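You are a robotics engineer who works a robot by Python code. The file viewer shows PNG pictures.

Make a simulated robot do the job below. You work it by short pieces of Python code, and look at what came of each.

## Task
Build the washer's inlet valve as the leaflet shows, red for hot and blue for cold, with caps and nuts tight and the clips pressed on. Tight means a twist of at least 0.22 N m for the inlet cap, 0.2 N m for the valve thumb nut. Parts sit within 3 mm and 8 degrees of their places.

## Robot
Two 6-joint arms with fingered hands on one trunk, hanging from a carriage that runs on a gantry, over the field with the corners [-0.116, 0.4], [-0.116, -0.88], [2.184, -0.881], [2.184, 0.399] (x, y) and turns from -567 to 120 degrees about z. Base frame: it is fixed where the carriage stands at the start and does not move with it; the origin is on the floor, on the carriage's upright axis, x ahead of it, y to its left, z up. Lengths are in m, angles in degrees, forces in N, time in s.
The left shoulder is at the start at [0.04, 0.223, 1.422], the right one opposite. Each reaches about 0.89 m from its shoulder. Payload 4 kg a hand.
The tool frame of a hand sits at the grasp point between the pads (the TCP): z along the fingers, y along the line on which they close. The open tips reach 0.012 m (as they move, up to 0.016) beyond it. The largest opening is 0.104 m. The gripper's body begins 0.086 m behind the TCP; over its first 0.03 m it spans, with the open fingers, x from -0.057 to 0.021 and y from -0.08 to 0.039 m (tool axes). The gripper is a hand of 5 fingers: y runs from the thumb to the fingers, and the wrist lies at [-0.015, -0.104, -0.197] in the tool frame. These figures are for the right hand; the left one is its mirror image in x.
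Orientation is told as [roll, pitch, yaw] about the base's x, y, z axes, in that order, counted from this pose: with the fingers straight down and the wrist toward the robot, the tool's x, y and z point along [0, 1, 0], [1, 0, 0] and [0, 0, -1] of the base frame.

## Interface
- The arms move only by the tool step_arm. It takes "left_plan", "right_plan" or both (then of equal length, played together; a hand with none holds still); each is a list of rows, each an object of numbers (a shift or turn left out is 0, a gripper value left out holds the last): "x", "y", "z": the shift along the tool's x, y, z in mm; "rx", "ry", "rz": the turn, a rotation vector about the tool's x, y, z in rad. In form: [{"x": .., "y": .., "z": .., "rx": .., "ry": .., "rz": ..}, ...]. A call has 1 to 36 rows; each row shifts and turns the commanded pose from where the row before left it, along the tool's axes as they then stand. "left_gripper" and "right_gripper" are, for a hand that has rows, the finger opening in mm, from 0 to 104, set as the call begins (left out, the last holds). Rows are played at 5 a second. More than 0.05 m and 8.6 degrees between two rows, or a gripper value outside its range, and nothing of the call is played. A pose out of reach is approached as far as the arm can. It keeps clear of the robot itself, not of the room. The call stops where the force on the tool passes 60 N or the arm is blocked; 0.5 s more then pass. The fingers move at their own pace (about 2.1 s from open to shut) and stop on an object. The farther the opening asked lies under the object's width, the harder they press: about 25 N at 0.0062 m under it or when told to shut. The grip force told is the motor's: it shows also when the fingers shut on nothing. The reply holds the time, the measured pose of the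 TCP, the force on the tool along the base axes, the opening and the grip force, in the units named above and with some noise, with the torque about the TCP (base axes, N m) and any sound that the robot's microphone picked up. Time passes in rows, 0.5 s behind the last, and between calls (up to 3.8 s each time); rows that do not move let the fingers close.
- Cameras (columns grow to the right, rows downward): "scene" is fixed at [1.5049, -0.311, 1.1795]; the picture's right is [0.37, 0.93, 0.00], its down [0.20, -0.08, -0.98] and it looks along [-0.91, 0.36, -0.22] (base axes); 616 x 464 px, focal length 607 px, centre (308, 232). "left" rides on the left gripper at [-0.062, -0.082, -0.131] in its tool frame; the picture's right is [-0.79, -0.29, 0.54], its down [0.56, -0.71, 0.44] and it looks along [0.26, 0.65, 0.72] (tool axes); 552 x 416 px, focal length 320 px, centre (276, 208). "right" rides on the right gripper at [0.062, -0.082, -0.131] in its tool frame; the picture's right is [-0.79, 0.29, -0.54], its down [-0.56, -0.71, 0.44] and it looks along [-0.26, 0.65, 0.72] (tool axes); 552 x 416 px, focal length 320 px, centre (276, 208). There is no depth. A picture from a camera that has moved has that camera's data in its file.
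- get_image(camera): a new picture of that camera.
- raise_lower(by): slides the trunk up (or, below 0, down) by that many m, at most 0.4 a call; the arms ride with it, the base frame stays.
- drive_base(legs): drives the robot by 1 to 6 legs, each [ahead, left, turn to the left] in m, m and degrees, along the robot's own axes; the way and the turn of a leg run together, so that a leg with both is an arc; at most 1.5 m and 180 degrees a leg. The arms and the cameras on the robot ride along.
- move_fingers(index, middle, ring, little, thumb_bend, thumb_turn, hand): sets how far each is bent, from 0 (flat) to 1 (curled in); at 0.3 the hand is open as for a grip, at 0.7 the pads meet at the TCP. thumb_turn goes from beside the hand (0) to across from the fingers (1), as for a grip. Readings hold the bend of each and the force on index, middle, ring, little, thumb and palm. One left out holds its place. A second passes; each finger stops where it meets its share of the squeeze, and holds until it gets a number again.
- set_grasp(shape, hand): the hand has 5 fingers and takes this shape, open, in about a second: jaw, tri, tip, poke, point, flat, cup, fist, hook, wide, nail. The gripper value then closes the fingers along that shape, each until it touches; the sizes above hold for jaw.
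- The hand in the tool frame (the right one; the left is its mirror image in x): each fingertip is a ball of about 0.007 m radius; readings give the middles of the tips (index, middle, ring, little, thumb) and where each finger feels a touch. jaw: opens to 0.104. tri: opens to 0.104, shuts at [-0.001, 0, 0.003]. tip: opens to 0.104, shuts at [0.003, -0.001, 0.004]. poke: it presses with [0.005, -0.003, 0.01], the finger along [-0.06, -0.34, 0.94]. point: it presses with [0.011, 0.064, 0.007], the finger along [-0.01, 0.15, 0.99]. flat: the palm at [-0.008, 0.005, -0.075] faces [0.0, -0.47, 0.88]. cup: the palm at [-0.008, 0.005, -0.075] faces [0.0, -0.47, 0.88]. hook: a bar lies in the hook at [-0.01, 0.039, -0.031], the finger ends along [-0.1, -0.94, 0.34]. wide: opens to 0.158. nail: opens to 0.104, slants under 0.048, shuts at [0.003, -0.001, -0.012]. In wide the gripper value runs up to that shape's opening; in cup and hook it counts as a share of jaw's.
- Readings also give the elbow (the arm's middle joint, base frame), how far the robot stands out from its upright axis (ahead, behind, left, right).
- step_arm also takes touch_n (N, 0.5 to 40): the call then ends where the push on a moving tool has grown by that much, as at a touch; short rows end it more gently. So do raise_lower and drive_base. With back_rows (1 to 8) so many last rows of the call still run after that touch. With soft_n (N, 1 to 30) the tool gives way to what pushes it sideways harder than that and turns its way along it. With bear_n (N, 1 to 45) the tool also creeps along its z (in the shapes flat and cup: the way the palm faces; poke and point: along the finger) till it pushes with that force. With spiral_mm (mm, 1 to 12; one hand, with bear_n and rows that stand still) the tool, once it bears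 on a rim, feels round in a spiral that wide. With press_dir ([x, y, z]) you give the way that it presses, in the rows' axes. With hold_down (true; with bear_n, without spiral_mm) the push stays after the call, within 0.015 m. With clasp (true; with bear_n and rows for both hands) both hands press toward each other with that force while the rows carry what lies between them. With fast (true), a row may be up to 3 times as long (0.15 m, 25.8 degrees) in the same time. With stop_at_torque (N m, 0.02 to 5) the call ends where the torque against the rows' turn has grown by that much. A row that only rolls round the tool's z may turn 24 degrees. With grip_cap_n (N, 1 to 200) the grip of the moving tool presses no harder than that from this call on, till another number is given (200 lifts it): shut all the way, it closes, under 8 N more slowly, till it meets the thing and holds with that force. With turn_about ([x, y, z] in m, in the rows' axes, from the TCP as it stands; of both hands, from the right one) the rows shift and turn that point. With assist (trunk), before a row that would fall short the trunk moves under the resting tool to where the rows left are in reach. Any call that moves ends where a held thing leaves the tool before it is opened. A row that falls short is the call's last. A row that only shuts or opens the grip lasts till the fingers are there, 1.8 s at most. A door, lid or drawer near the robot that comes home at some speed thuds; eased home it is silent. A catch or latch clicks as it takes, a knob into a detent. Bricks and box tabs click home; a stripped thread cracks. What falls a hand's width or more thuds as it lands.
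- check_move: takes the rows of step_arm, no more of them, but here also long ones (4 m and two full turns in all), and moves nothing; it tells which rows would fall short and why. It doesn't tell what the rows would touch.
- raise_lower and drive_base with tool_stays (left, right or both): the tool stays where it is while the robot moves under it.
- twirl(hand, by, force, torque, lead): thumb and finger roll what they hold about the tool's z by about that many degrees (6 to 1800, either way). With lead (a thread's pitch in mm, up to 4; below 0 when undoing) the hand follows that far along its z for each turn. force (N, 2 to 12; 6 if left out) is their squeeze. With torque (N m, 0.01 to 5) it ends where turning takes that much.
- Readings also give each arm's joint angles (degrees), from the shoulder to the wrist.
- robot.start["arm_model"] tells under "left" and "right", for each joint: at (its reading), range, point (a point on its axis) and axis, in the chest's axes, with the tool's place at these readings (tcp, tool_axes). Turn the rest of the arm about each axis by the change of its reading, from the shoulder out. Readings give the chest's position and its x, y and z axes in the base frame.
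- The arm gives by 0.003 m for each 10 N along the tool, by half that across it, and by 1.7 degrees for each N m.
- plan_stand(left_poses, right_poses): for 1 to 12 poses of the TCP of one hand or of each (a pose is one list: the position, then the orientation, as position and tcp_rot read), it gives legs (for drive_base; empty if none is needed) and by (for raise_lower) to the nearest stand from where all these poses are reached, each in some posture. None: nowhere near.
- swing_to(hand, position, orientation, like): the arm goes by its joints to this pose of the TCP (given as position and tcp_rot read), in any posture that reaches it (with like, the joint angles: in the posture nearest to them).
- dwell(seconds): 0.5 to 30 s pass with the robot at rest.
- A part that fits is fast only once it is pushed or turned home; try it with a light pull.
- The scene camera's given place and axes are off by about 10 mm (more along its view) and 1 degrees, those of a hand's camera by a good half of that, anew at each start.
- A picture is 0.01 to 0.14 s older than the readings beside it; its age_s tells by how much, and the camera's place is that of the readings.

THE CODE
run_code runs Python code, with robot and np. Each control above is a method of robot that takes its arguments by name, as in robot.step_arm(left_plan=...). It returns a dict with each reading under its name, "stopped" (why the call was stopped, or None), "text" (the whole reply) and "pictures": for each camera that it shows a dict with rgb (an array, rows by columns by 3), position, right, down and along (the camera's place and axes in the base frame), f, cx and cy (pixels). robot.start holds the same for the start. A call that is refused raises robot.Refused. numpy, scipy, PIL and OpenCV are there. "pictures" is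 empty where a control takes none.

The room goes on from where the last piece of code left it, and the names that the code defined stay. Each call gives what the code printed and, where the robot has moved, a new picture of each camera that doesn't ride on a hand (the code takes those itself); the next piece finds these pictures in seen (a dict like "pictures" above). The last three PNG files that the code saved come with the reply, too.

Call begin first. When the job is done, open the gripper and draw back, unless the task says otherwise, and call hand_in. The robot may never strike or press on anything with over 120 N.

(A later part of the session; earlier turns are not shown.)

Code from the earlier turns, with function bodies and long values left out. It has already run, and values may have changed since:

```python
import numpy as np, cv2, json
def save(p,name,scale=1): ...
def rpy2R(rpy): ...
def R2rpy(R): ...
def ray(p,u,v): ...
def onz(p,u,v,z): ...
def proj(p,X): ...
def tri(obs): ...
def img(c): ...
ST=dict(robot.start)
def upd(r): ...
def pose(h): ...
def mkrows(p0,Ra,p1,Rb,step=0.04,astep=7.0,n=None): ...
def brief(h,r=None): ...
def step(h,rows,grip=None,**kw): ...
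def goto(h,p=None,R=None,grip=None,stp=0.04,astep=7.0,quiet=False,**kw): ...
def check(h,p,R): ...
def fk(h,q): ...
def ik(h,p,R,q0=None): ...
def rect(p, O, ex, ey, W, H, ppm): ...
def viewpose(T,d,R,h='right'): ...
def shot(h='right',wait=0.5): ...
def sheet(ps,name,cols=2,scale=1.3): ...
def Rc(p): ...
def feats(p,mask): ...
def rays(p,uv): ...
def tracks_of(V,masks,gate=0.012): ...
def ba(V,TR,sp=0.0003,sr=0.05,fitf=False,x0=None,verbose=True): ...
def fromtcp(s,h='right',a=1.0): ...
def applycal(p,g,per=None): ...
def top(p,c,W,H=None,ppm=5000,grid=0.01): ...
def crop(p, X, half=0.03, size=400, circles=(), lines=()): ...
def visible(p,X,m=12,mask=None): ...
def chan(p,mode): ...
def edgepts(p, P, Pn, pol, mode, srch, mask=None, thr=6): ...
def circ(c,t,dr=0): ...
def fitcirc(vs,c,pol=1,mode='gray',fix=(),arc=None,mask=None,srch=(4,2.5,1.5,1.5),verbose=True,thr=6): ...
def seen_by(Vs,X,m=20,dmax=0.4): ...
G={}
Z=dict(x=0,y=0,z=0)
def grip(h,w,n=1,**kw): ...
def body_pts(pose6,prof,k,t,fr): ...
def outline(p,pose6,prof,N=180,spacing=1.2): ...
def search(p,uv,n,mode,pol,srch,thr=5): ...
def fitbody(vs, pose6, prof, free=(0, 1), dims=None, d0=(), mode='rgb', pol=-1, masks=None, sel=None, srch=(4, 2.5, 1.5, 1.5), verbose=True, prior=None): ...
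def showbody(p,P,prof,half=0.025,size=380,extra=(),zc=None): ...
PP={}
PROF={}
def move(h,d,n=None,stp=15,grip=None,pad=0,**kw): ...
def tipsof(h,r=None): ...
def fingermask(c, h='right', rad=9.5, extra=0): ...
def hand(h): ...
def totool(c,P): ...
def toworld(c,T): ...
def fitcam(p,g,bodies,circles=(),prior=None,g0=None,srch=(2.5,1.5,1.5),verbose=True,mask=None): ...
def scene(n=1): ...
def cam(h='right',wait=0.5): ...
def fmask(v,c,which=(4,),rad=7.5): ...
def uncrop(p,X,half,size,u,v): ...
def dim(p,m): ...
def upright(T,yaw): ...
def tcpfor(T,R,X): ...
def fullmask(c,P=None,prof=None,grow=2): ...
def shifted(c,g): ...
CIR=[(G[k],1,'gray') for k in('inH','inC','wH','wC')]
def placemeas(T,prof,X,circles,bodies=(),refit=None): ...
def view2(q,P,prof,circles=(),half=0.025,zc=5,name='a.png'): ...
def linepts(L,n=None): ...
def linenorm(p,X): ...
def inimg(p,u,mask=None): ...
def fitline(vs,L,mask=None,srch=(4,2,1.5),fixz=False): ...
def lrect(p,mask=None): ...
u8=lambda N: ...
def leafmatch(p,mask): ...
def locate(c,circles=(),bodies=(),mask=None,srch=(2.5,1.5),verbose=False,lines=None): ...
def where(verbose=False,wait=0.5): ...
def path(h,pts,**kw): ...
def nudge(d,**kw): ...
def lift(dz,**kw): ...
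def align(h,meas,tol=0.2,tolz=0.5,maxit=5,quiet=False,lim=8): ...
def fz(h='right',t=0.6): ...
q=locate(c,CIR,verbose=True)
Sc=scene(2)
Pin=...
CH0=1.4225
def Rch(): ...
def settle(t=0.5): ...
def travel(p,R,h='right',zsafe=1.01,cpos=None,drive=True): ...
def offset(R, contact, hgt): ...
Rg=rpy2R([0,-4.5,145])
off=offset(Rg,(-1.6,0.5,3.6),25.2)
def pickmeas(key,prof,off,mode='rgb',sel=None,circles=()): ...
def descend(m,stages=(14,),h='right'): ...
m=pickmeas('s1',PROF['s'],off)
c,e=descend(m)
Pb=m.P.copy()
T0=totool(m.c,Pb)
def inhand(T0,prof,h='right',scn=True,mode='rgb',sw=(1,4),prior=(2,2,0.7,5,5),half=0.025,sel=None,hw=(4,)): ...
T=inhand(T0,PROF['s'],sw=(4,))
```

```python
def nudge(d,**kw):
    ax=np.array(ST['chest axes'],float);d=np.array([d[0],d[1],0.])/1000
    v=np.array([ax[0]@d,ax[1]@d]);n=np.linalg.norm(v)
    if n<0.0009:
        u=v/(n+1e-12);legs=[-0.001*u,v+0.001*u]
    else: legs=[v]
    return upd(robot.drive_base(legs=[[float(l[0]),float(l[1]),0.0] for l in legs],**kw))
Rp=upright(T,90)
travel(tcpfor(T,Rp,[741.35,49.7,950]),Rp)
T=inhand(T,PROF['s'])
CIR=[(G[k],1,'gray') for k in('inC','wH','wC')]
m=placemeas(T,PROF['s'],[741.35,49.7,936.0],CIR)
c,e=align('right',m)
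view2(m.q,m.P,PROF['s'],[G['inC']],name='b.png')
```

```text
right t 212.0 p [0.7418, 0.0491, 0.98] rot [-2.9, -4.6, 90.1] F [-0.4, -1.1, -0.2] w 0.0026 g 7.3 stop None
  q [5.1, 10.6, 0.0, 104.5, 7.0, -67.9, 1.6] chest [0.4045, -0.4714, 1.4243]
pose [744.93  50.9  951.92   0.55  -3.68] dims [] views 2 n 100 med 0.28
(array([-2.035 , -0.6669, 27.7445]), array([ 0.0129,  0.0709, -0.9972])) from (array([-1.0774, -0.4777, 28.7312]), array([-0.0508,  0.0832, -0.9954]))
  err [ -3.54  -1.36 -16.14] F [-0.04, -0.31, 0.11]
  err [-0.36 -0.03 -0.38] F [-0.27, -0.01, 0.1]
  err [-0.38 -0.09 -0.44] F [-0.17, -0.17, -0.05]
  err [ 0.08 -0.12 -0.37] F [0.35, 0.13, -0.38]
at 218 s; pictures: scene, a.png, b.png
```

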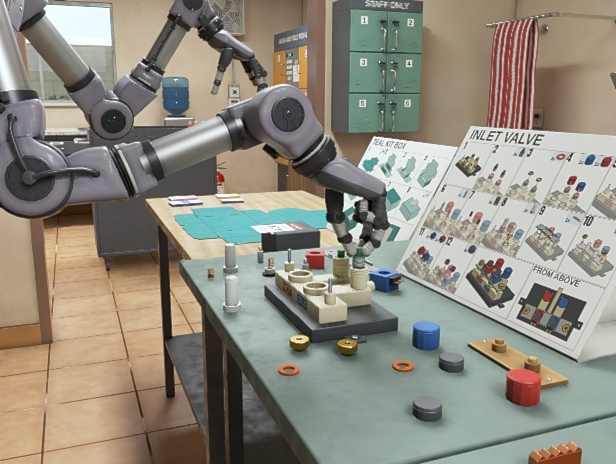

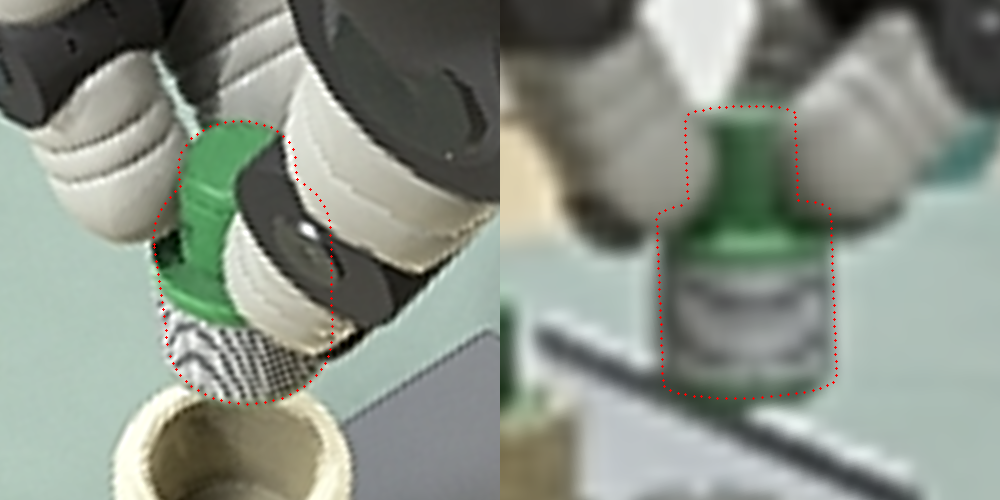

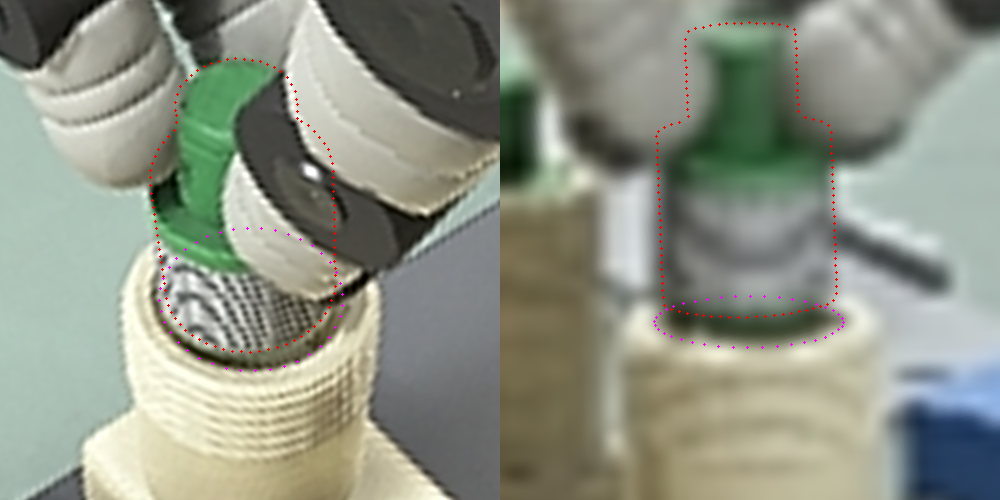

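```python
def sink(steps,h='right',tn=2.5,lim=1.5):
    for dz in steps:
        r=lift(dz,touch_n=tn);F=fz(h);print(dz,r['stopped'],ST[h+'_position'],F,ST[h+'_finger forces'])
        if r['stopped'] or F[2]>lim: return False
    return True
ok=sink((-5,-5,-5))
if ok:
    grip('right',24,3);hand('right');lift(30)
c=cam();q=locate(c,CIR,verbose=True);Sc=scene(2)
Pin=fitbody([q,Sc],(741.35,49.7,917.7),[(17,27,5.5)],free=(0,1,2),mode='green',masks=[fmask(q,q),None],sel=lambda S,p,P:S[:,2]>0.3)
view2(q,Pin,PROF['s'],[G['inC']],zc=15)
```

```text
-5 None [0.7386, 0.0486, 0.9592] [ 0.54 -0.1   0.23] [4.5, 3.8, 0.0, 0.1, 6.0, 0.1]
-5 None [0.7391, 0.0486, 0.9536] [-0.22  0.21  0.09] [4.5, 3.8, 0.0, 0.0, 6.0, 0.0]
-5 None [0.7388, 0.0487, 0.9493] [0.5  0.24 0.09] [4.5, 3.4, 0.0, 0.0, 6.2, 0.0]
right w 0.0245 g 0.0 ff [0.1, 0.1, 0.0, 0.0, 0.0, 0.1] tips [[6.7, 20.5, 4.5], [-10.2, 19.4, 3.5], [-0.4, -19.6, 2.7]] F [-0.4, -0.4, -0.1] stop None []
corr [0.23 0.3  0.  ] rot [-0.054 -0.071 -0.03 ] edges 153 med 0.22 leaf 97 0.06
pose [740.91  50.43 917.72   0.     0.  ] dims [] views 2 n 41 med 0.14
at 226 s; pictures: scene, a.png
```

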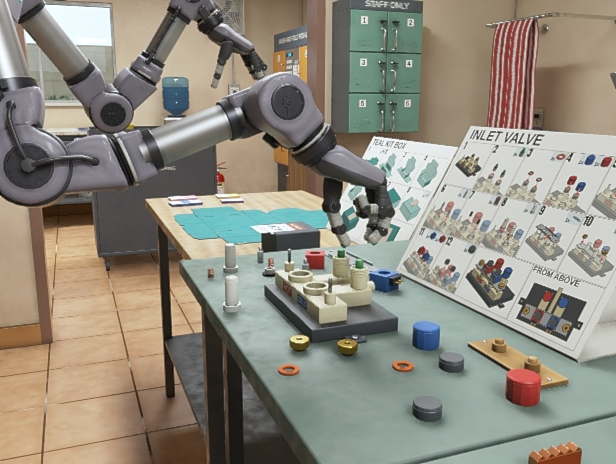

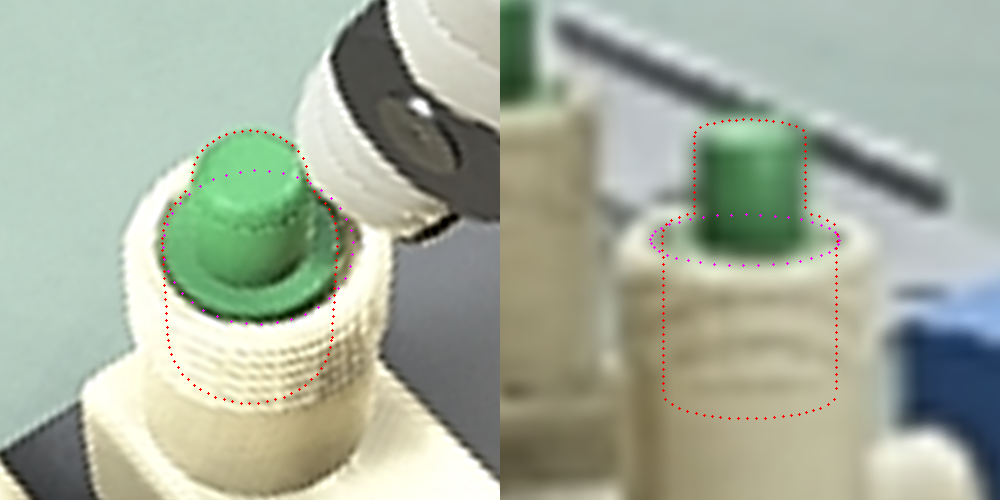

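```python
move('right',[0,0,30])
upd(robot.set_grasp(shape='nail',hand='right'));grip('right',37,4);hand('right')
PROF['w']=[(0,2.8,12.85)];PP['w1']=np.array([920.4,22.8,860,0,0]);PP['w2']=np.array([881.2,-108.1,860,0,0])
Rg=rpy2R([0,0,75]);off=np.array([3.8,-0.7,-5.0])
travel((PP['w1'][:3]-Rg@off+[0,0,25])/1000,Rg)
m=pickmeas('w1',PROF['w'],off,mode='red');c=cam();e=m(c);print(e,m.P);hand('right')
Sc=scene(3);tp=[(*(m.c['pf']+m.c['Rf']@t/1000),0.007) for t in c['tips'][[0,4]]]
sheet([showbody(m.c,m.P,PROF['w'],0.045,600,tp,15),showbody(Sc,m.P,PROF['w'],0.045,600,tp,25)],'a.png',2,1.2)
```

```text
right w 0.0368 g 0.0 ff [0.0, 0.1, 0.1, 0.0, 0.1, 0.1] tips [[7.8, 24.8, -11.6], [-10.3, -4.6, -47.1], [1.5, -26.3, -12.8]] F [-0.2, 0.6, 0.1] stop None []
right t 236.6 p [0.9248, 0.0235, 0.8788] rot [-0.3, 0.0, 75.1] F [0.1, -0.7, 0.9] w 0.0371 g 0.1 stop None
  q [3.7, 7.9, 0.0, 88.3, -2.8, -56.4, 17.4] chest [0.5722, -0.4809, 1.4219]
[  0.4647  -1.5217 -23.9735] [921.08    22.3754 860.       0.       0.    ]
right w 0.0371 g 0.0 ff [0.0, 0.0, 0.1, 0.0, 0.0, 0.0] tips [[7.6, 23.8, -12.6], [-10.3, -4.6, -47.1], [1.5, -26.3, -12.8]] F [-1.0, -0.1, 0.8] stop None []
at 237 s; pictures: scene, a.png
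```

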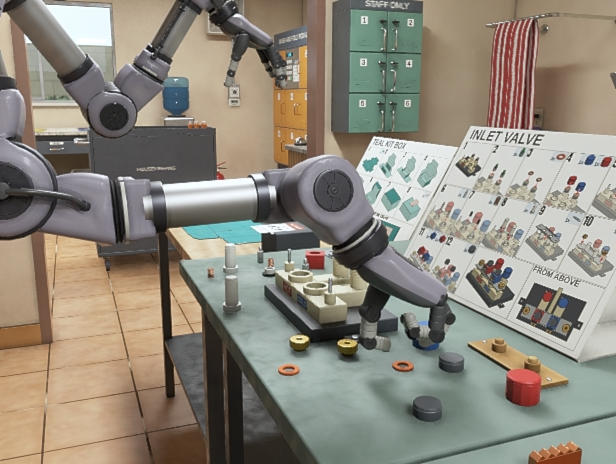

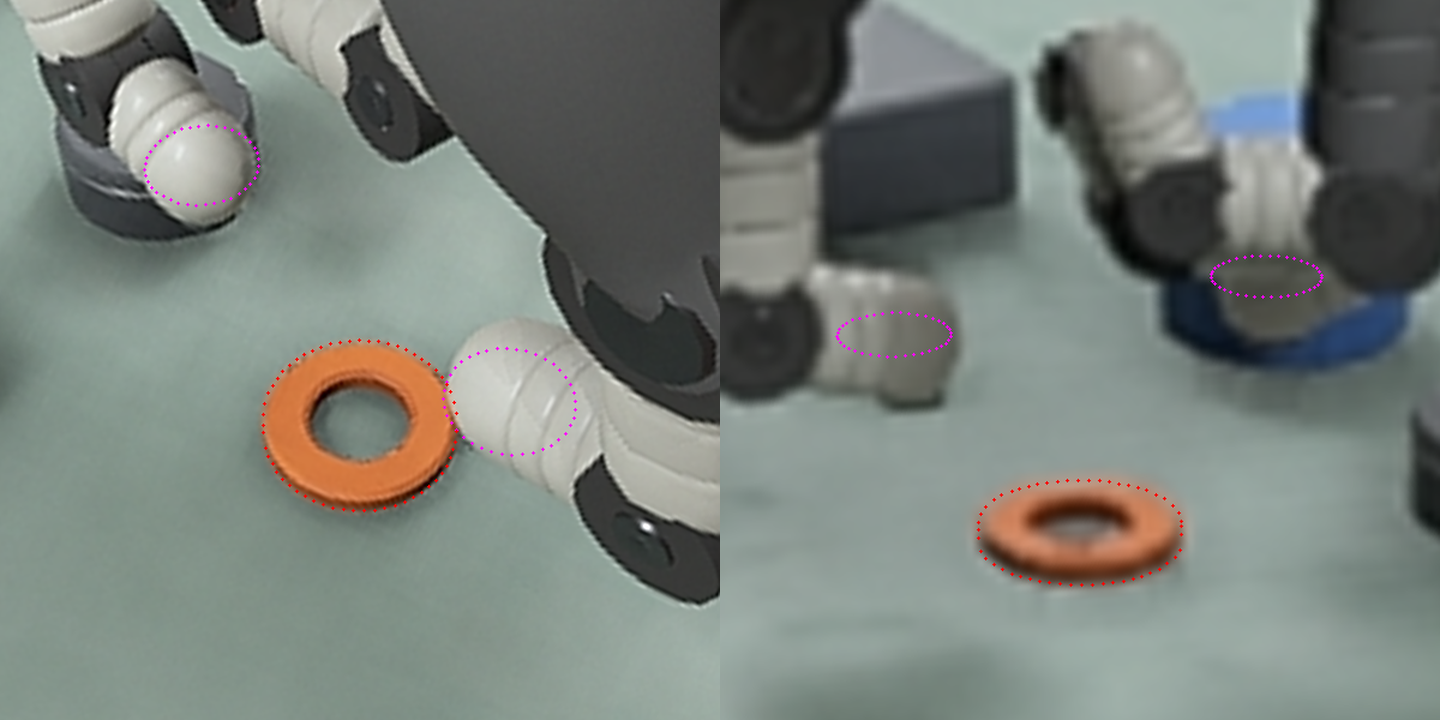

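```python
off=np.array([3.9,-0.8,-5.0+5])
m=pickmeas('w1',PROF['w'],off,mode='red');c,e=align('right',m,tol=0.4,tolz=0.6)
print(ST['right_position'])
r=step('right',[Z]*6,bear_n=3);hand('right');print(r['right_position'],r['right_tcp_rot'],r.get('right_mean force'))
c=cam(wait=0);print(m(c));a=showbody(m.c,m.P,PROF['w'],0.035,500)
r=step('right',[Z]*6,0,bear_n=3,grip_cap_n=5);hand('right');print(r['right_position'],r.get('right_mean force'))
c=cam(wait=0);print(m(c));T0=totool(m.c,m.P);b=showbody(m.c,m.P,PROF['w'],0.035,500)
r=step('right',[dict(z=-8)]*3);hand('right')
sheet([a,b],'b.png',2,1)
T=inhand(T0,PROF['w'],mode='red',sw=(),prior=(2,2,1.5,8,8),half=0.03)
```

```text
err [  0.56  -1.42 -18.97] F [-0.13, -0.11, 0.08]
  err [ 0.2  -0.56 -0.09] F [0.21, -0.04, -0.25]
  err [ 0.55  0.68 -0.65] F [-0.19, 0.24, 0.03]
  err [-0.01  0.16  0.54] F [-0.11, -0.22, -0.12]
[0.9251, 0.0226, 0.8596]
right w 0.0365 g 0.0 ff [1.9, 0.0, 0.0, 0.0, 2.0, 0.0] tips [[7.6, 23.8, -12.6], [-10.3, -4.6, -47.1], [1.5, -26.3, -12.8]] F [-0.9, -0.2, 4.3] stop None ['right_touch: [[0.0124, 0.0195, -0.0051], -, -, -, [0.0045, -0.0224, -0.0056]]']
[0.9252, 0.0222, 0.8551] [-0.2, -0.1, 75.1] [-0.11, -0.24, 1.21]
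[-0.1993 -0.5289  5.5066]
right w 0.0186 g 4.5 ff [5.9, 0.0, 0.1, 0.0, 6.6, 0.0] tips [[7.1, 14.2, -11.6], [-9.4, -2.9, -52.2], [0.0, -19.4, -12.4]] F [-0.5, 0.0, 3.6] stop None ['right_touch: [[0.0054, 0.0102, -0.0072], -, -, -, [0.0036, -0.0147, -0.0075]]']
[0.9248, 0.022, 0.8553] [-0.51, -0.31, 3.22]
[ 0.1851 -1.7656  5.3204]
right w 0.0174 g 4.8 ff [4.9, 0.0, 0.1, 0.0, 4.8, 0.1] tips [[7.1, 14.2, -11.6], [-10.0, -2.5, -57.0], [0.0, -19.4, -12.4]] F [0.8, 0.0, 0.8] stop None ['right_touch: [[0.0041, 0.0093, -0.0064], -, -, -, [0.0038, -0.0149, -0.0071]]']
pose [921.92  21.3  882.51  -1.71   1.58] dims [] views 2 n 113 med 0.11
(array([ 3.2578, -3.0684, -5.286 ]), array([-0.0241,  0.036 , -0.9991])) from (array([ 3.2472, -2.4553, -5.319 ]), array([-0.0037,  0.0007, -0.9999]))
at 248 s; pictures: scene, b.png, a.png
```

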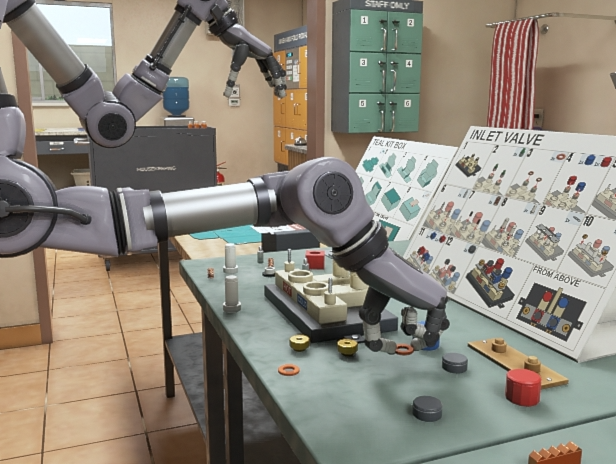

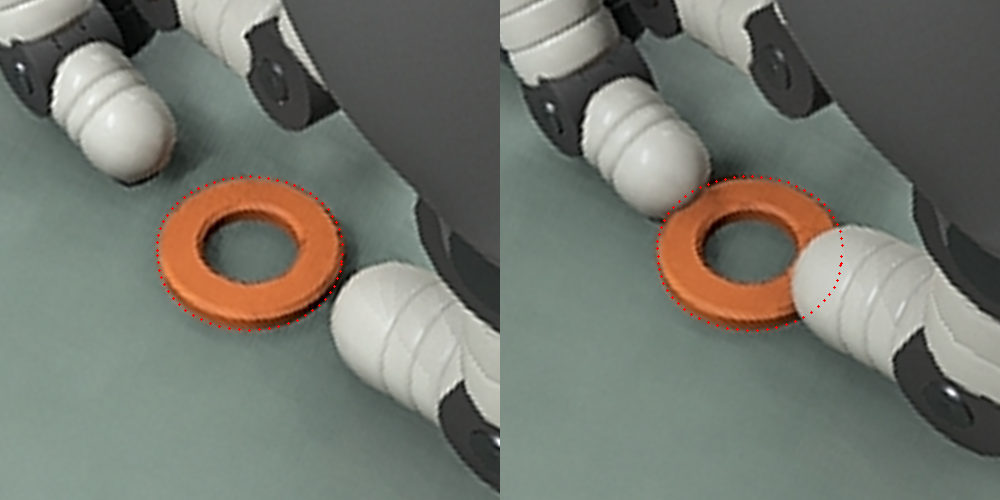

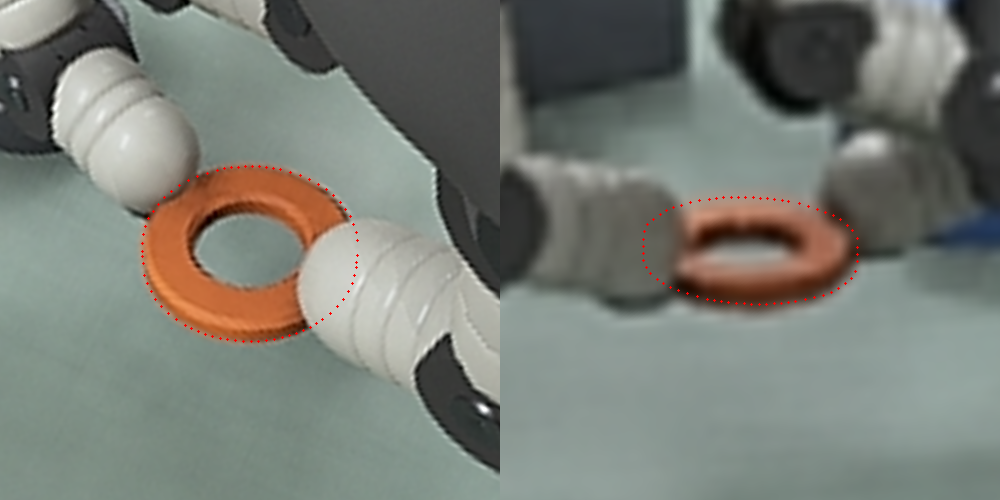

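```python
Rp=upright((T[0],(T[1]+np.array([0,0,-1]))/2),85)
travel(tcpfor(T,Rp,[677.35,49.7,958]),Rp,zsafe=0.99)
T=inhand(T,PROF['w'],mode='red',sw=(),prior=(2,2,1.5,8,8),half=0.03)
CIR=[(G[k],1,'gray') for k in('wH','wC')]
m=placemeas(T,PROF['w'],[677.25,49.9,946.5],CIR,refit='red')
c,e=align('right',m,tol=0.25)
view2(m.q,m.P,PROF['w'],[(0.6771,0.0501,0.9447,0.0055)],name='b.png',zc=0);hand('right')
```

```text
right t 256.7 p [0.6805, 0.0517, 0.9529] rot [-0.6, -1.2, 85.2] F [-0.1, 0.2, 0.5] w 0.0174 g 5.2 stop None
  q [3.9, 9.9, 0.0, 102.5, 5.2, -68.4, 6.9] chest [0.3442, -0.455, 1.422]
pose [676.04  49.63 957.93   0.71   2.84] dims [] views 2 n 101 med 0.06
(array([ 3.5916, -2.7094, -5.1422]), array([-0.062 ,  0.0124, -0.9981])) from (array([ 3.2578, -3.0684, -5.286 ]), array([-0.0241,  0.036 , -0.9991]))
  err [  1.2    0.02 -11.6 ] F [-0.44, -0.02, 0.38]
  err [-0.01  0.33 -0.24] F [0.06, 0.39, -0.13]
  err [-0.01  0.3  -0.23] F [0.08, 0.26, -0.47]
  err [-0.07  0.39 -0.06] F [-0.17, -0.3, 0.24]
  err [ 0.07  0.01 -0.33] F [-0.09, -0.09, -0.29]
right w 0.0174 g 5.6 ff [5.9, 0.1, 0.0, 0.1, 5.6, 0.0] tips [[7.1, 14.2, -11.6], [-10.0, -2.5, -57.0], [1.0, -19.2, -13.1]] F [-0.3, 0.8, -0.6] stop None ['right_touch: [[0.005, 0.0094, -0.0072], -, -, -, [0.004, -0.0142, -0.0076]]']
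at 264 s; pictures: scene, a.png, b.png
```

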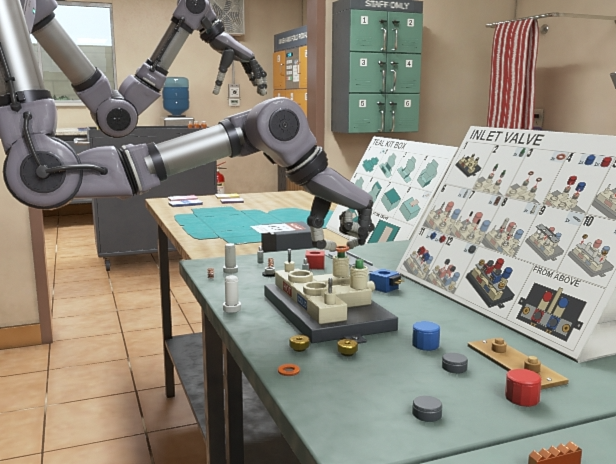

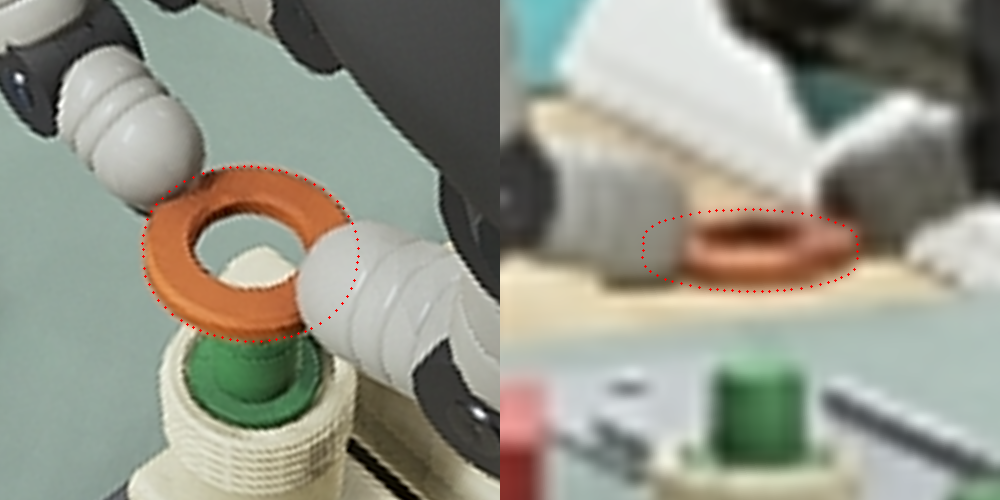

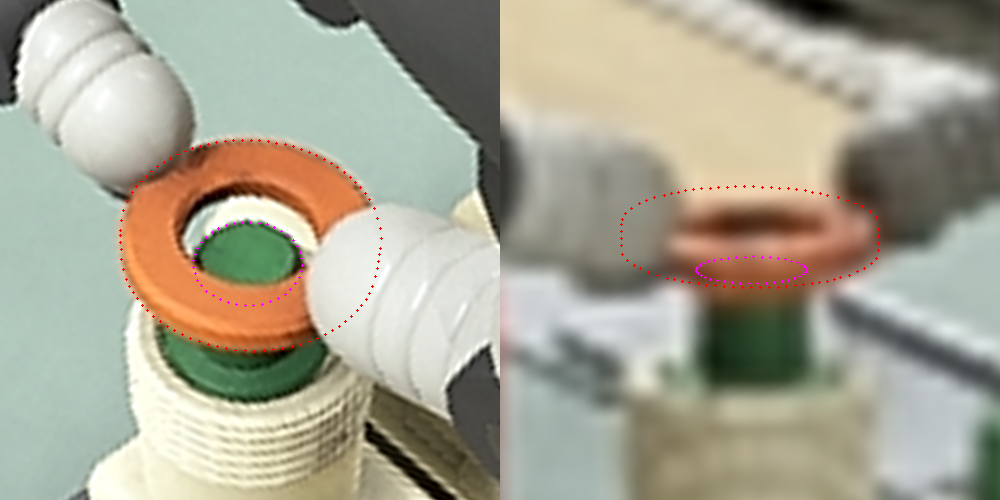

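```python
ok=sink((-5,-5,-3.5),tn=2,lim=1.0)
c=cam();e=m(c);print(e,m.P);hand('right')
view2(m.q,m.P,PROF['w'],[(0.6771,0.0501,0.9447,0.0055)],name='b.png',zc=0)
```

```text
-5 None [0.6812, 0.0517, 0.9366] [-0.37  0.04 -0.02] [5.9, 0.0, 0.1, 0.0, 5.6, 0.0]
-5 None [0.681, 0.0529, 0.9322] [0.28 0.11 0.23] [5.9, 0.0, 0.0, 0.0, 5.5, 0.1]
-3.5 the force on the tool changed by as much as was asked; the commanded pose is now the measured one [0.6808, 0.0527, 0.9304] [-0.12  0.06  0.28] [5.9, 0.0, 0.0, 0.0, 5.8, 0.0]
[-0.0584 -0.5501 10.639 ] [677.3084  50.4501 935.861    0.4969   2.7263]
right w 0.0175 g 5.0 ff [5.8, 0.0, 0.0, 0.1, 5.8, 0.0] tips [[7.1, 14.2, -11.6], [-10.0, -2.5, -57.0], [1.2, -20.4, -12.2]] F [0.4, 0.4, -0.1] stop None ['right_touch: [[0.0046, 0.009, -0.0073], -, -, -, [0.0038, -0.0152, -0.0068]]']
at 269 s; pictures: scene, b.png
```

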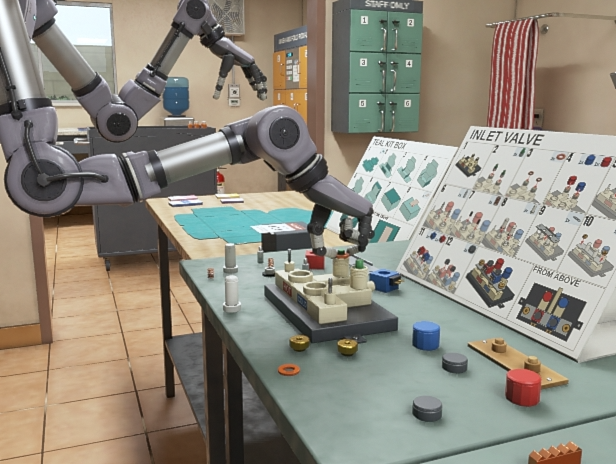

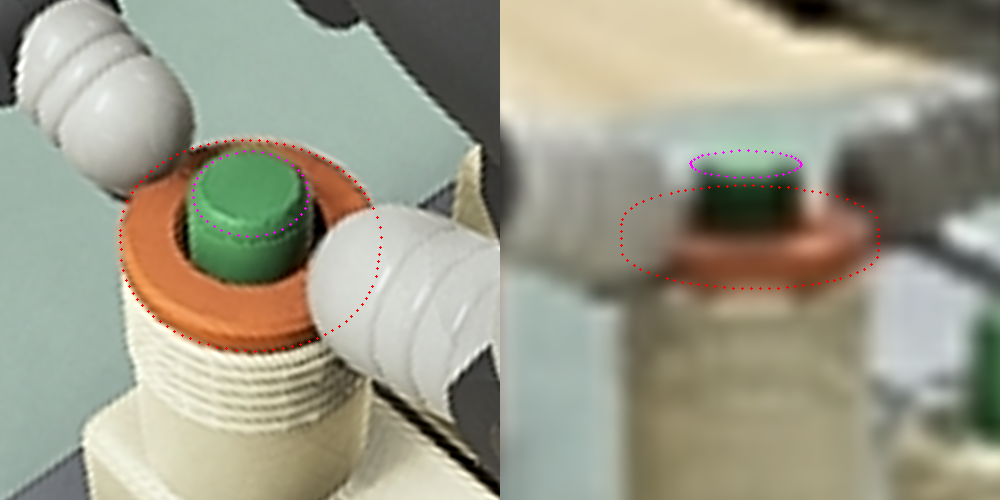

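```python
ok=sink((-1,),tn=3,lim=1.0)
c=cam();e=m(c);print(e,m.P)
if abs(e[1])>0.45 and abs(fz()[2])<0.6: nudge([0,-0.9]);c=cam();print(m(c))
grip('right',36,3);hand('right');lift(25)
c=cam();q=locate(c,CIR,verbose=True);Sc=scene(3)
Pw1=fitbody([q],(677.35,49.7,934),PROF['w'],free=(0,1),mode='red',masks=fmask(q,q,(0,4)))
view2(q,Pw1,PROF['w'],[(0.67735,0.0497,0.9339,0.0133)],zc=0)
```

```text
-1 None [0.6809, 0.0528, 0.93] [-0.37 -0.82  2.2 ] [6.2, 0.0, 0.0, 0.0, 7.2, 0.1]
[-0.216  -0.8063 11.0338] [677.466   50.7063 935.4662   0.4903   2.7726]
right w 0.0365 g 0.0 ff [0.0, 0.1, 0.0, 0.1, 0.0, 0.0] tips [[8.6, 23.6, -11.7], [-9.9, -3.4, -48.3], [1.9, -26.0, -12.9]] F [-0.3, -0.3, -0.7] stop None []
corr [-0.7  -0.1  -0.04] rot [-0.054  0.005 -0.048] edges 42 med 0.25 leaf 68 0.06
pose [678.15  51.32 934.     0.     0.  ] dims [] views 1 n 82 med 0.25
at 275 s; pictures: scene, a.png
```

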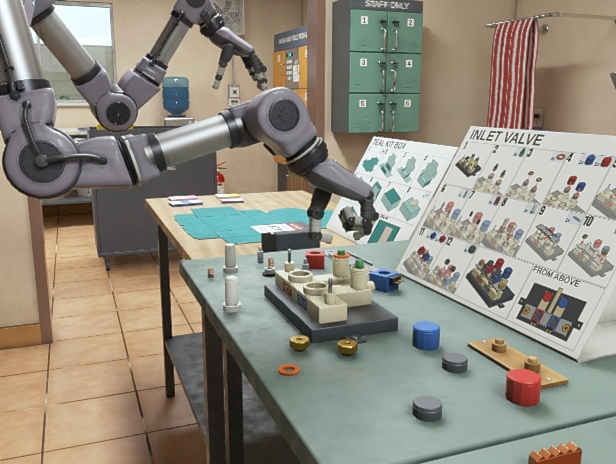

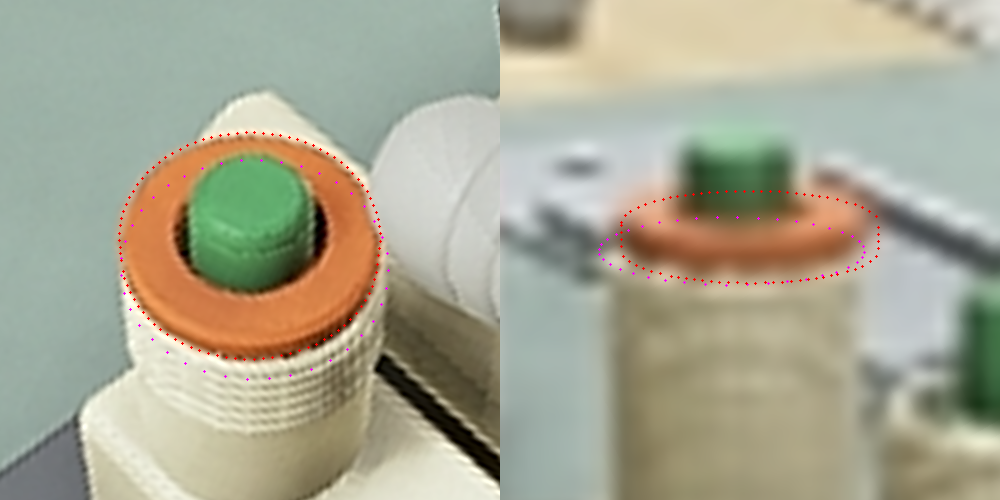

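```python
vs=[q];ms=[fmask(q,q,(0,4))]
for p,rpy in (([0.70,0.06,0.975],[0,-15,130]),([0.675,0.085,0.975],[0,-15,60])):
    goto('right',p,rpy,quiet=True);c=cam();qq=locate(c,CIR,verbose=True);vs.append(qq);ms.append(fmask(qq,qq,(0,4)))
Sc=scene(3)
Pw1=fitbody(vs+[Sc],(677.35,50,935.3),PROF['w'],free=(0,1,2,3,4),mode='red',masks=ms+[None])
Pk=fitbody(vs+[Sc],(677.35,50,917.7),[(21,27,5.5)],free=(0,1,2),mode='green',masks=ms+[None],sel=lambda S,p,P:S[:,2]>0.3)
sheet([showbody(v,Pw1,PROF['w'],0.025,400,[(0.67735,0.0497,0.9339,0.0133)],0) for v in vs+[Sc]],'a.png',4,1)
```

```text
corr [-0.04 -0.02  0.73] rot [ 0.139 -0.032  0.142] edges 74 med 0.11 leaf 7 0.09
corr [-0.35  0.24 -1.11] rot [-0.074  0.115  0.025] edges 17 med 0.11 leaf 129 0.03
pose [677.55  50.59 935.31  -1.54   0.05] dims [] views 4 n 248 med 0.25
pose [677.07  50.1  917.73   0.     0.  ] dims [] views 4 n 69 med 0.25
at 280 s; pictures: scene, a.png
```

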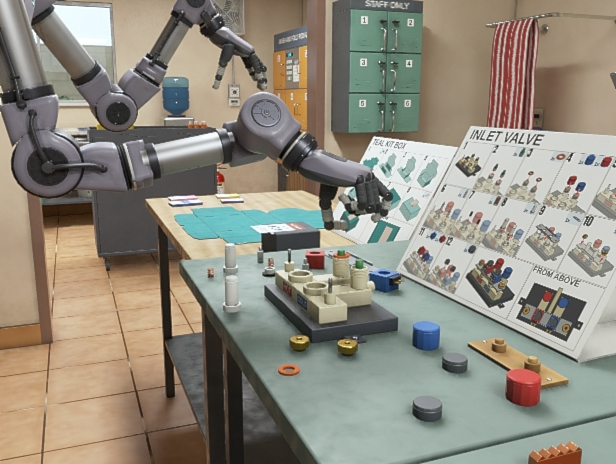

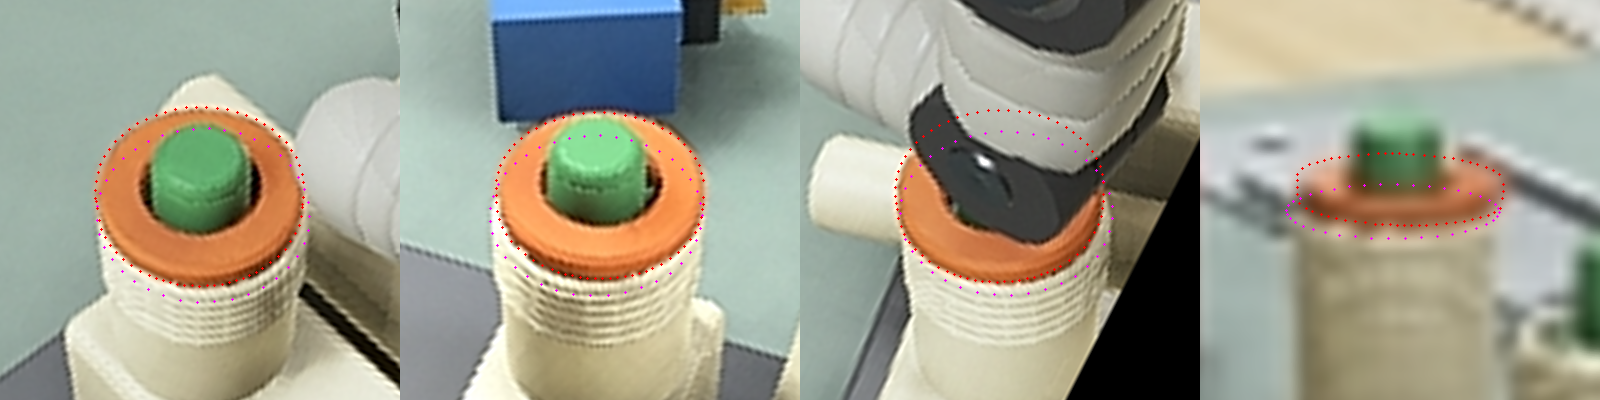

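```python
def nailpick(key,prof,yaw,mode,wopen,cap=5,hover=25,offxy=(3.9,-1.5),zsafe=0.99):
    Rg=rpy2R([0,0,yaw]);off=np.array([*offxy,-5.0])
    travel((PP[key][:3]-Rg@off+[0,0,hover])/1000,Rg,zsafe=zsafe)
    off[2]=0;m=pickmeas(key,prof,off,mode=mode);c=cam();e=m(c);print(e,m.P);assert np.hypot(*e[:2])<5
    nudge(e);c,e=align('right',m,tol=0.5,tolz=0.9)
    r=step('right',[Z]*6,bear_n=3);print(r['right_position'],r['right_ft_force'])
    r=step('right',[Z]*6,0,bear_n=3,grip_cap_n=cap);hand('right')
    c=cam(wait=0);m(c);T0=totool(m.c,m.P)
    r=step('right',[dict(z=-8)]*3);hand('right')
    return T0
T0=nailpick('w2',PROF['w'],90,'red',36)
T=inhand(T0,PROF['w'],mode='red',sw=(),prior=(2,2,1.0,8,8),half=0.03)
```

```text
right t 287.4 p [0.8861, -0.1049, 0.8813] rot [-0.2, 0.2, 90.1] F [0.0, -0.3, -0.7] w 0.0365 g 0.1 stop None
  q [3.6, 7.4, 0.0, 90.8, 7.5, -57.6, -0.4] chest [0.5649, -0.6088, 1.4249]
[ -0.4683  -0.9892 -21.2898] [ 881.8727 -108.2283  860.        0.        0.    ]
  err [  0.85   0.26 -21.17] F [-0.18, -0.29, 0.15]
  err [-0.02  0.18 -0.01] F [-0.18, -0.24, -0.28]
[0.8852, -0.1071, 0.8545] [0.0, -1.3, 3.9]
right w 0.0191 g 4.4 ff [5.1, 0.1, 0.0, 0.1, 4.5, 0.0] tips [[6.9, 13.8, -11.9], [-9.7, -4.7, -51.6], [0.6, -20.6, -12.7]] F [-0.8, 0.5, 2.4] stop None ['right_touch: [[0.0082, 0.0093, -0.0081], -, -, -, [-0.0004, -0.0139, -0.0083]]']
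right w 0.0165 g 5.0 ff [3.9, 0.0, 0.0, 0.1, 4.1, 0.0] tips [[6.8, 12.7, -11.9], [-9.7, -3.2, -57.1], [-0.1, -18.7, -12.9]] F [-0.3, 0.0, 0.2] stop None ['right_touch: [[0.003, 0.0095, -0.0056], -, -, -, [0.0004, -0.0136, -0.0055]]']
pose [ 879.89 -110.29  881.32   -4.34    3.24] dims [] views 2 n 109 med 0.08
(array([ 5.0015, -2.8545, -3.6996]), array([-0.0604,  0.0711, -0.9956])) from (array([ 3.861, -2.089, -5.202]), array([-0.0031, -0.0039, -1.    ]))
at 296 s; pictures: scene, a.png
```

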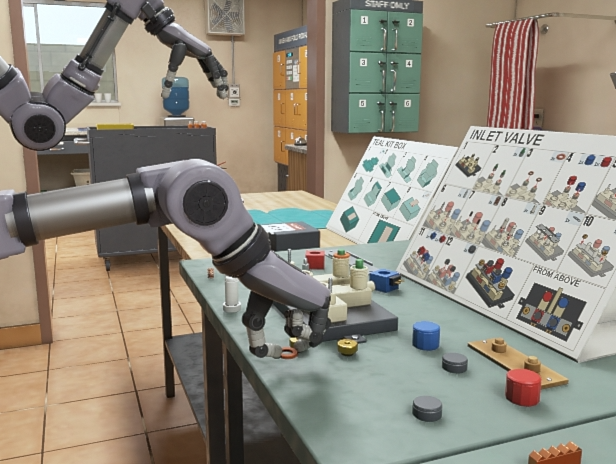

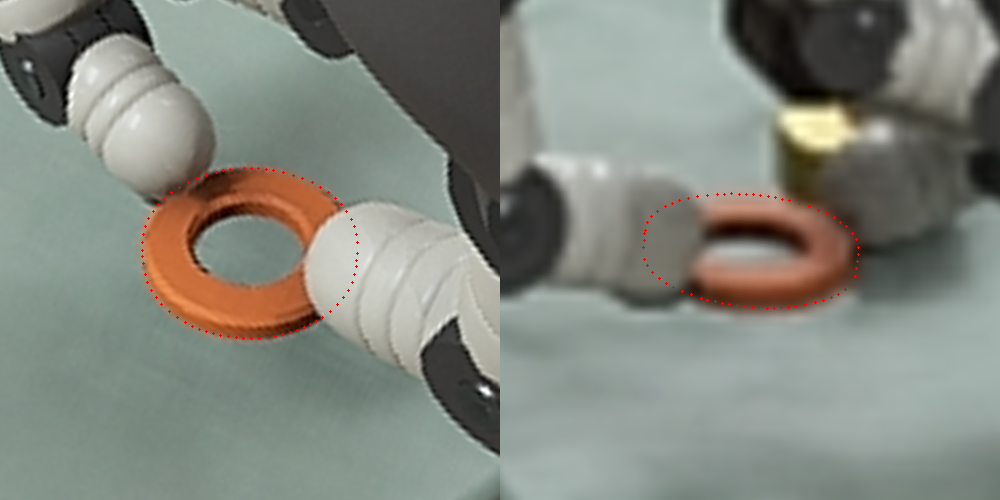

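```python
lift(-17);r=step('right',[Z]*6,bear_n=3);hand('right');print(r['right_position'])
r=step('right',[Z]*4,32,bear_n=3);hand('right')
c=cam(wait=0);PP['w2']=fitbody([c],(880,-110,860),PROF['w'],mode='red',masks=fmask(c,c,(0,4)));print(totool(c,PP['w2']))
lift(4)
m=pickmeas('w2',PROF['w'],[3.3,-2.2,-1.0],mode='red');c,e=align('right',m,tol=0.4,tolz=0.9)
r=step('right',[Z]*6,bear_n=3);print(r['right_position'],r['right_ft_force'])
r=step('right',[Z]*10,0,bear_n=3,grip_cap_n=5);hand('right')
c=cam(wait=0);m(c);T0=totool(m.c,m.P)
lift(4);hand('right');lift(16);hand('right')
T=inhand(T0,PROF['w'],mode='red',sw=(),prior=(2,2,1.0,8,8),half=0.03)
```

```text
right w 0.0165 g 5.2 ff [4.4, 0.0, 0.1, 0.0, 5.2, 0.1] tips [[6.8, 12.7, -11.9], [-9.7, -3.2, -57.1], [-0.1, -18.7, -12.9]] F [0.3, 0.1, 2.2] stop None ['right_touch: [[0.0044, 0.0096, -0.0063], -, -, -, [-0.0001, -0.0139, -0.0053]]']
[0.8843, -0.107, 0.8555]
right w 0.0321 g 0.0 ff [1.6, 0.1, 0.0, 0.0, 0.7, 0.1] tips [[8.3, 21.6, -11.9], [-10.3, -4.4, -47.3], [-0.4, -23.1, -13.5]] F [-0.2, -1.7, 1.8] stop None ['right_touch: [[0.0113, 0.019, -0.006], -, -, -, [0.0056, -0.0192, -0.0058]]']
pose [ 880.6  -110.33  860.      0.      0.  ] dims [] views 1 n 83 med 0.36
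(array([ 4.8548, -3.0341, -6.0906]), array([-0.0026, -0.0032, -1.    ]))
  err [-1.64 -0.22  2.3 ] F [0.04, -0.24, -0.27]
  err [-0.3   0.12 -0.71] F [-0.16, -0.28, 0.05]
[0.8844, -0.1064, 0.8559] [0.0, -2.0, 4.4]
right w 0.0187 g 5.4 ff [4.5, 0.0, 0.1, 0.0, 5.5, 0.1] tips [[7.4, 14.5, -12.1], [-10.4, -3.6, -57.0], [-0.7, -18.9, -14.1]] F [-1.1, -1.2, 2.5] stop None ['right_touch: [[0.0047, 0.0082, -0.0087], -, -, -, [-0.0003, -0.0139, -0.0083]]']
right w 0.0181 g 4.4 ff [3.5, 0.0, 0.0, 0.0, 3.7, 0.1] tips [[7.4, 14.5, -12.1], [-10.4, -3.6, -57.0], [-0.7, -18.2, -12.7]] F [0.5, 0.2, 0.1] stop None ['right_touch: [[0.005, 0.0089, -0.0085], -, -, -, [0.0013, -0.0136, -0.0062]]']
right w 0.0181 g 4.9 ff [3.5, 0.0, 0.1, 0.1, 3.7, 0.1] tips [[7.4, 14.5, -12.1], [-10.4, -3.6, -57.0], [-0.7, -18.2, -12.7]] F [0.0, 0.8, -0.2] stop None ['right_touch: [[0.0052, 0.0085, -0.0088], -, -, -, [0.0003, -0.0137, -0.0069]]']
pose [ 880.78 -110.03  879.27   -1.49   -1.11] dims [] views 2 n 107 med 0.1
(array([ 3.9197, -3.059 , -5.636 ]), array([ 0.0161,  0.0222, -0.9996])) from (array([ 3.7989, -2.5563, -5.6636]), array([-0.0031, -0.005 , -1.    ]))
at 310 s; pictures: scene, a.png
```

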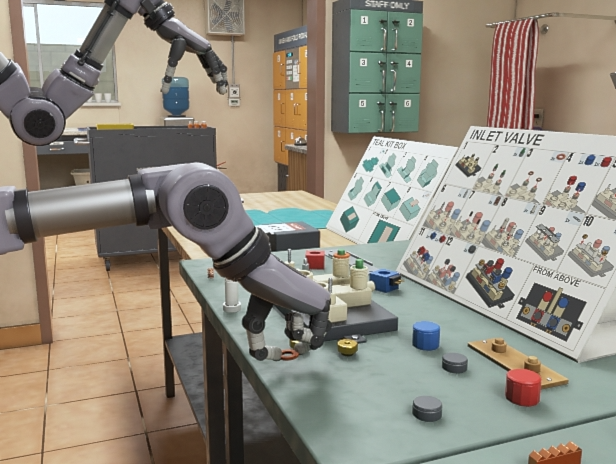

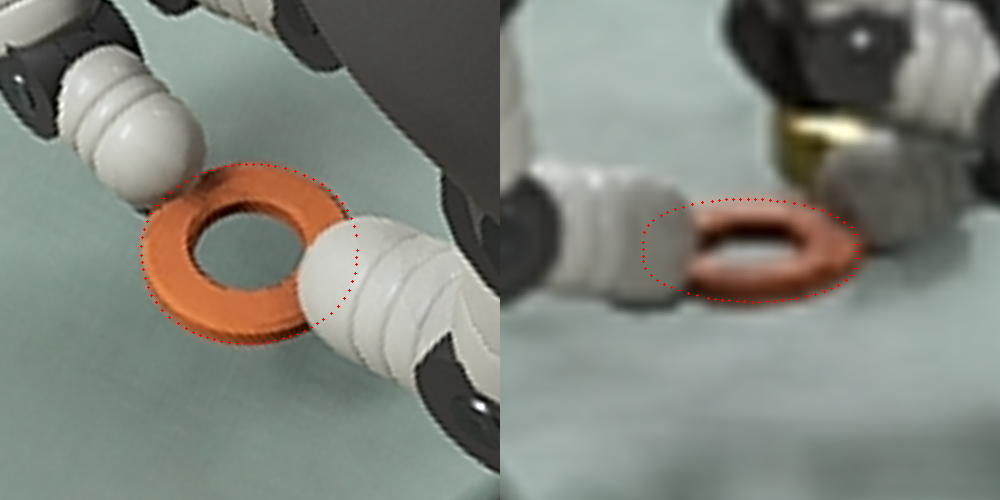

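```python
Rp=rpy2R([0,-1,88])
travel(tcpfor(T,Rp,[741.35,49.7,960]),Rp,zsafe=0.985)
T=inhand(T,PROF['w'],mode='red',sw=(),prior=(2,2,0.7,8,8),half=0.03)
m=placemeas(T,PROF['w'],[741.2,49.9,947],CIR,refit='red')
c,e=align('right',m,tol=0.3)
ok=sink((-5,),tn=3,lim=1.0)
m=placemeas(T,PROF['w'],[741.3,49.7,937.0],CIR,refit='red')
if ok: c,e=align('right',m,tol=0.35,maxit=3)
view2(m.q,m.P,PROF['w'],[(0.7409,0.0504,0.9447,0.0055)],name='b.png',zc=0);hand('right')
```

```text
right t 317.6 p [0.7443, 0.0528, 0.9525] rot [0.0, -0.9, 87.8] F [0.6, 0.4, 0.4] w 0.0165 g 4.5 stop None
  q [4.3, 8.4, 0.0, 103.0, 6.4, -69.3, 3.6] chest [0.4222, -0.4529, 1.421]
pose [741.27  49.89 956.59  -1.44  -3.92] dims [] views 2 n 105 med 0.08
(array([ 3.4039, -3.1515, -4.4745]), array([ 0.0686,  0.0382, -0.9968])) from (array([ 3.9197, -3.059 , -5.636 ]), array([ 0.0161,  0.0222, -0.9996]))
  err [-0.18 -0.08 -9.6 ] F [0.25, -0.13, 0.5]
  err [-0.27  0.03 -0.13] F [-0.26, -0.28, 0.39]
-5 None [0.7453, 0.0526, 0.9383] [-0.22 -0.06 -0.07] [4.8, 0.1, 0.1, 0.0, 5.0, 0.0]
  err [ 0.05  0.94 -4.94] F [-0.16, 0.32, 0.02]
  err [-0.11  0.75 -0.38] F [-0.12, 0.11, -0.28]
  err [-0.02  0.88 -0.36] F [0.06, -0.42, -0.31]
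  err [ 0.02  0.41 -0.32] F [0.07, 0.54, -0.07]
right w 0.016 g 4.7 ff [5.2, 0.1, 0.1, 0.0, 5.4, 0.0] tips [[7.6, 12.9, -11.8], [-10.4, -3.6, -57.0], [0.7, -20.0, -12.5]] F [-0.3, -0.1, 0.0] stop None ['right_touch: [[0.0027, 0.0081, -0.0051], -, -, -, [0.0007, -0.0145, -0.0064]]']
at 327 s; pictures: scene, a.png, b.png
```

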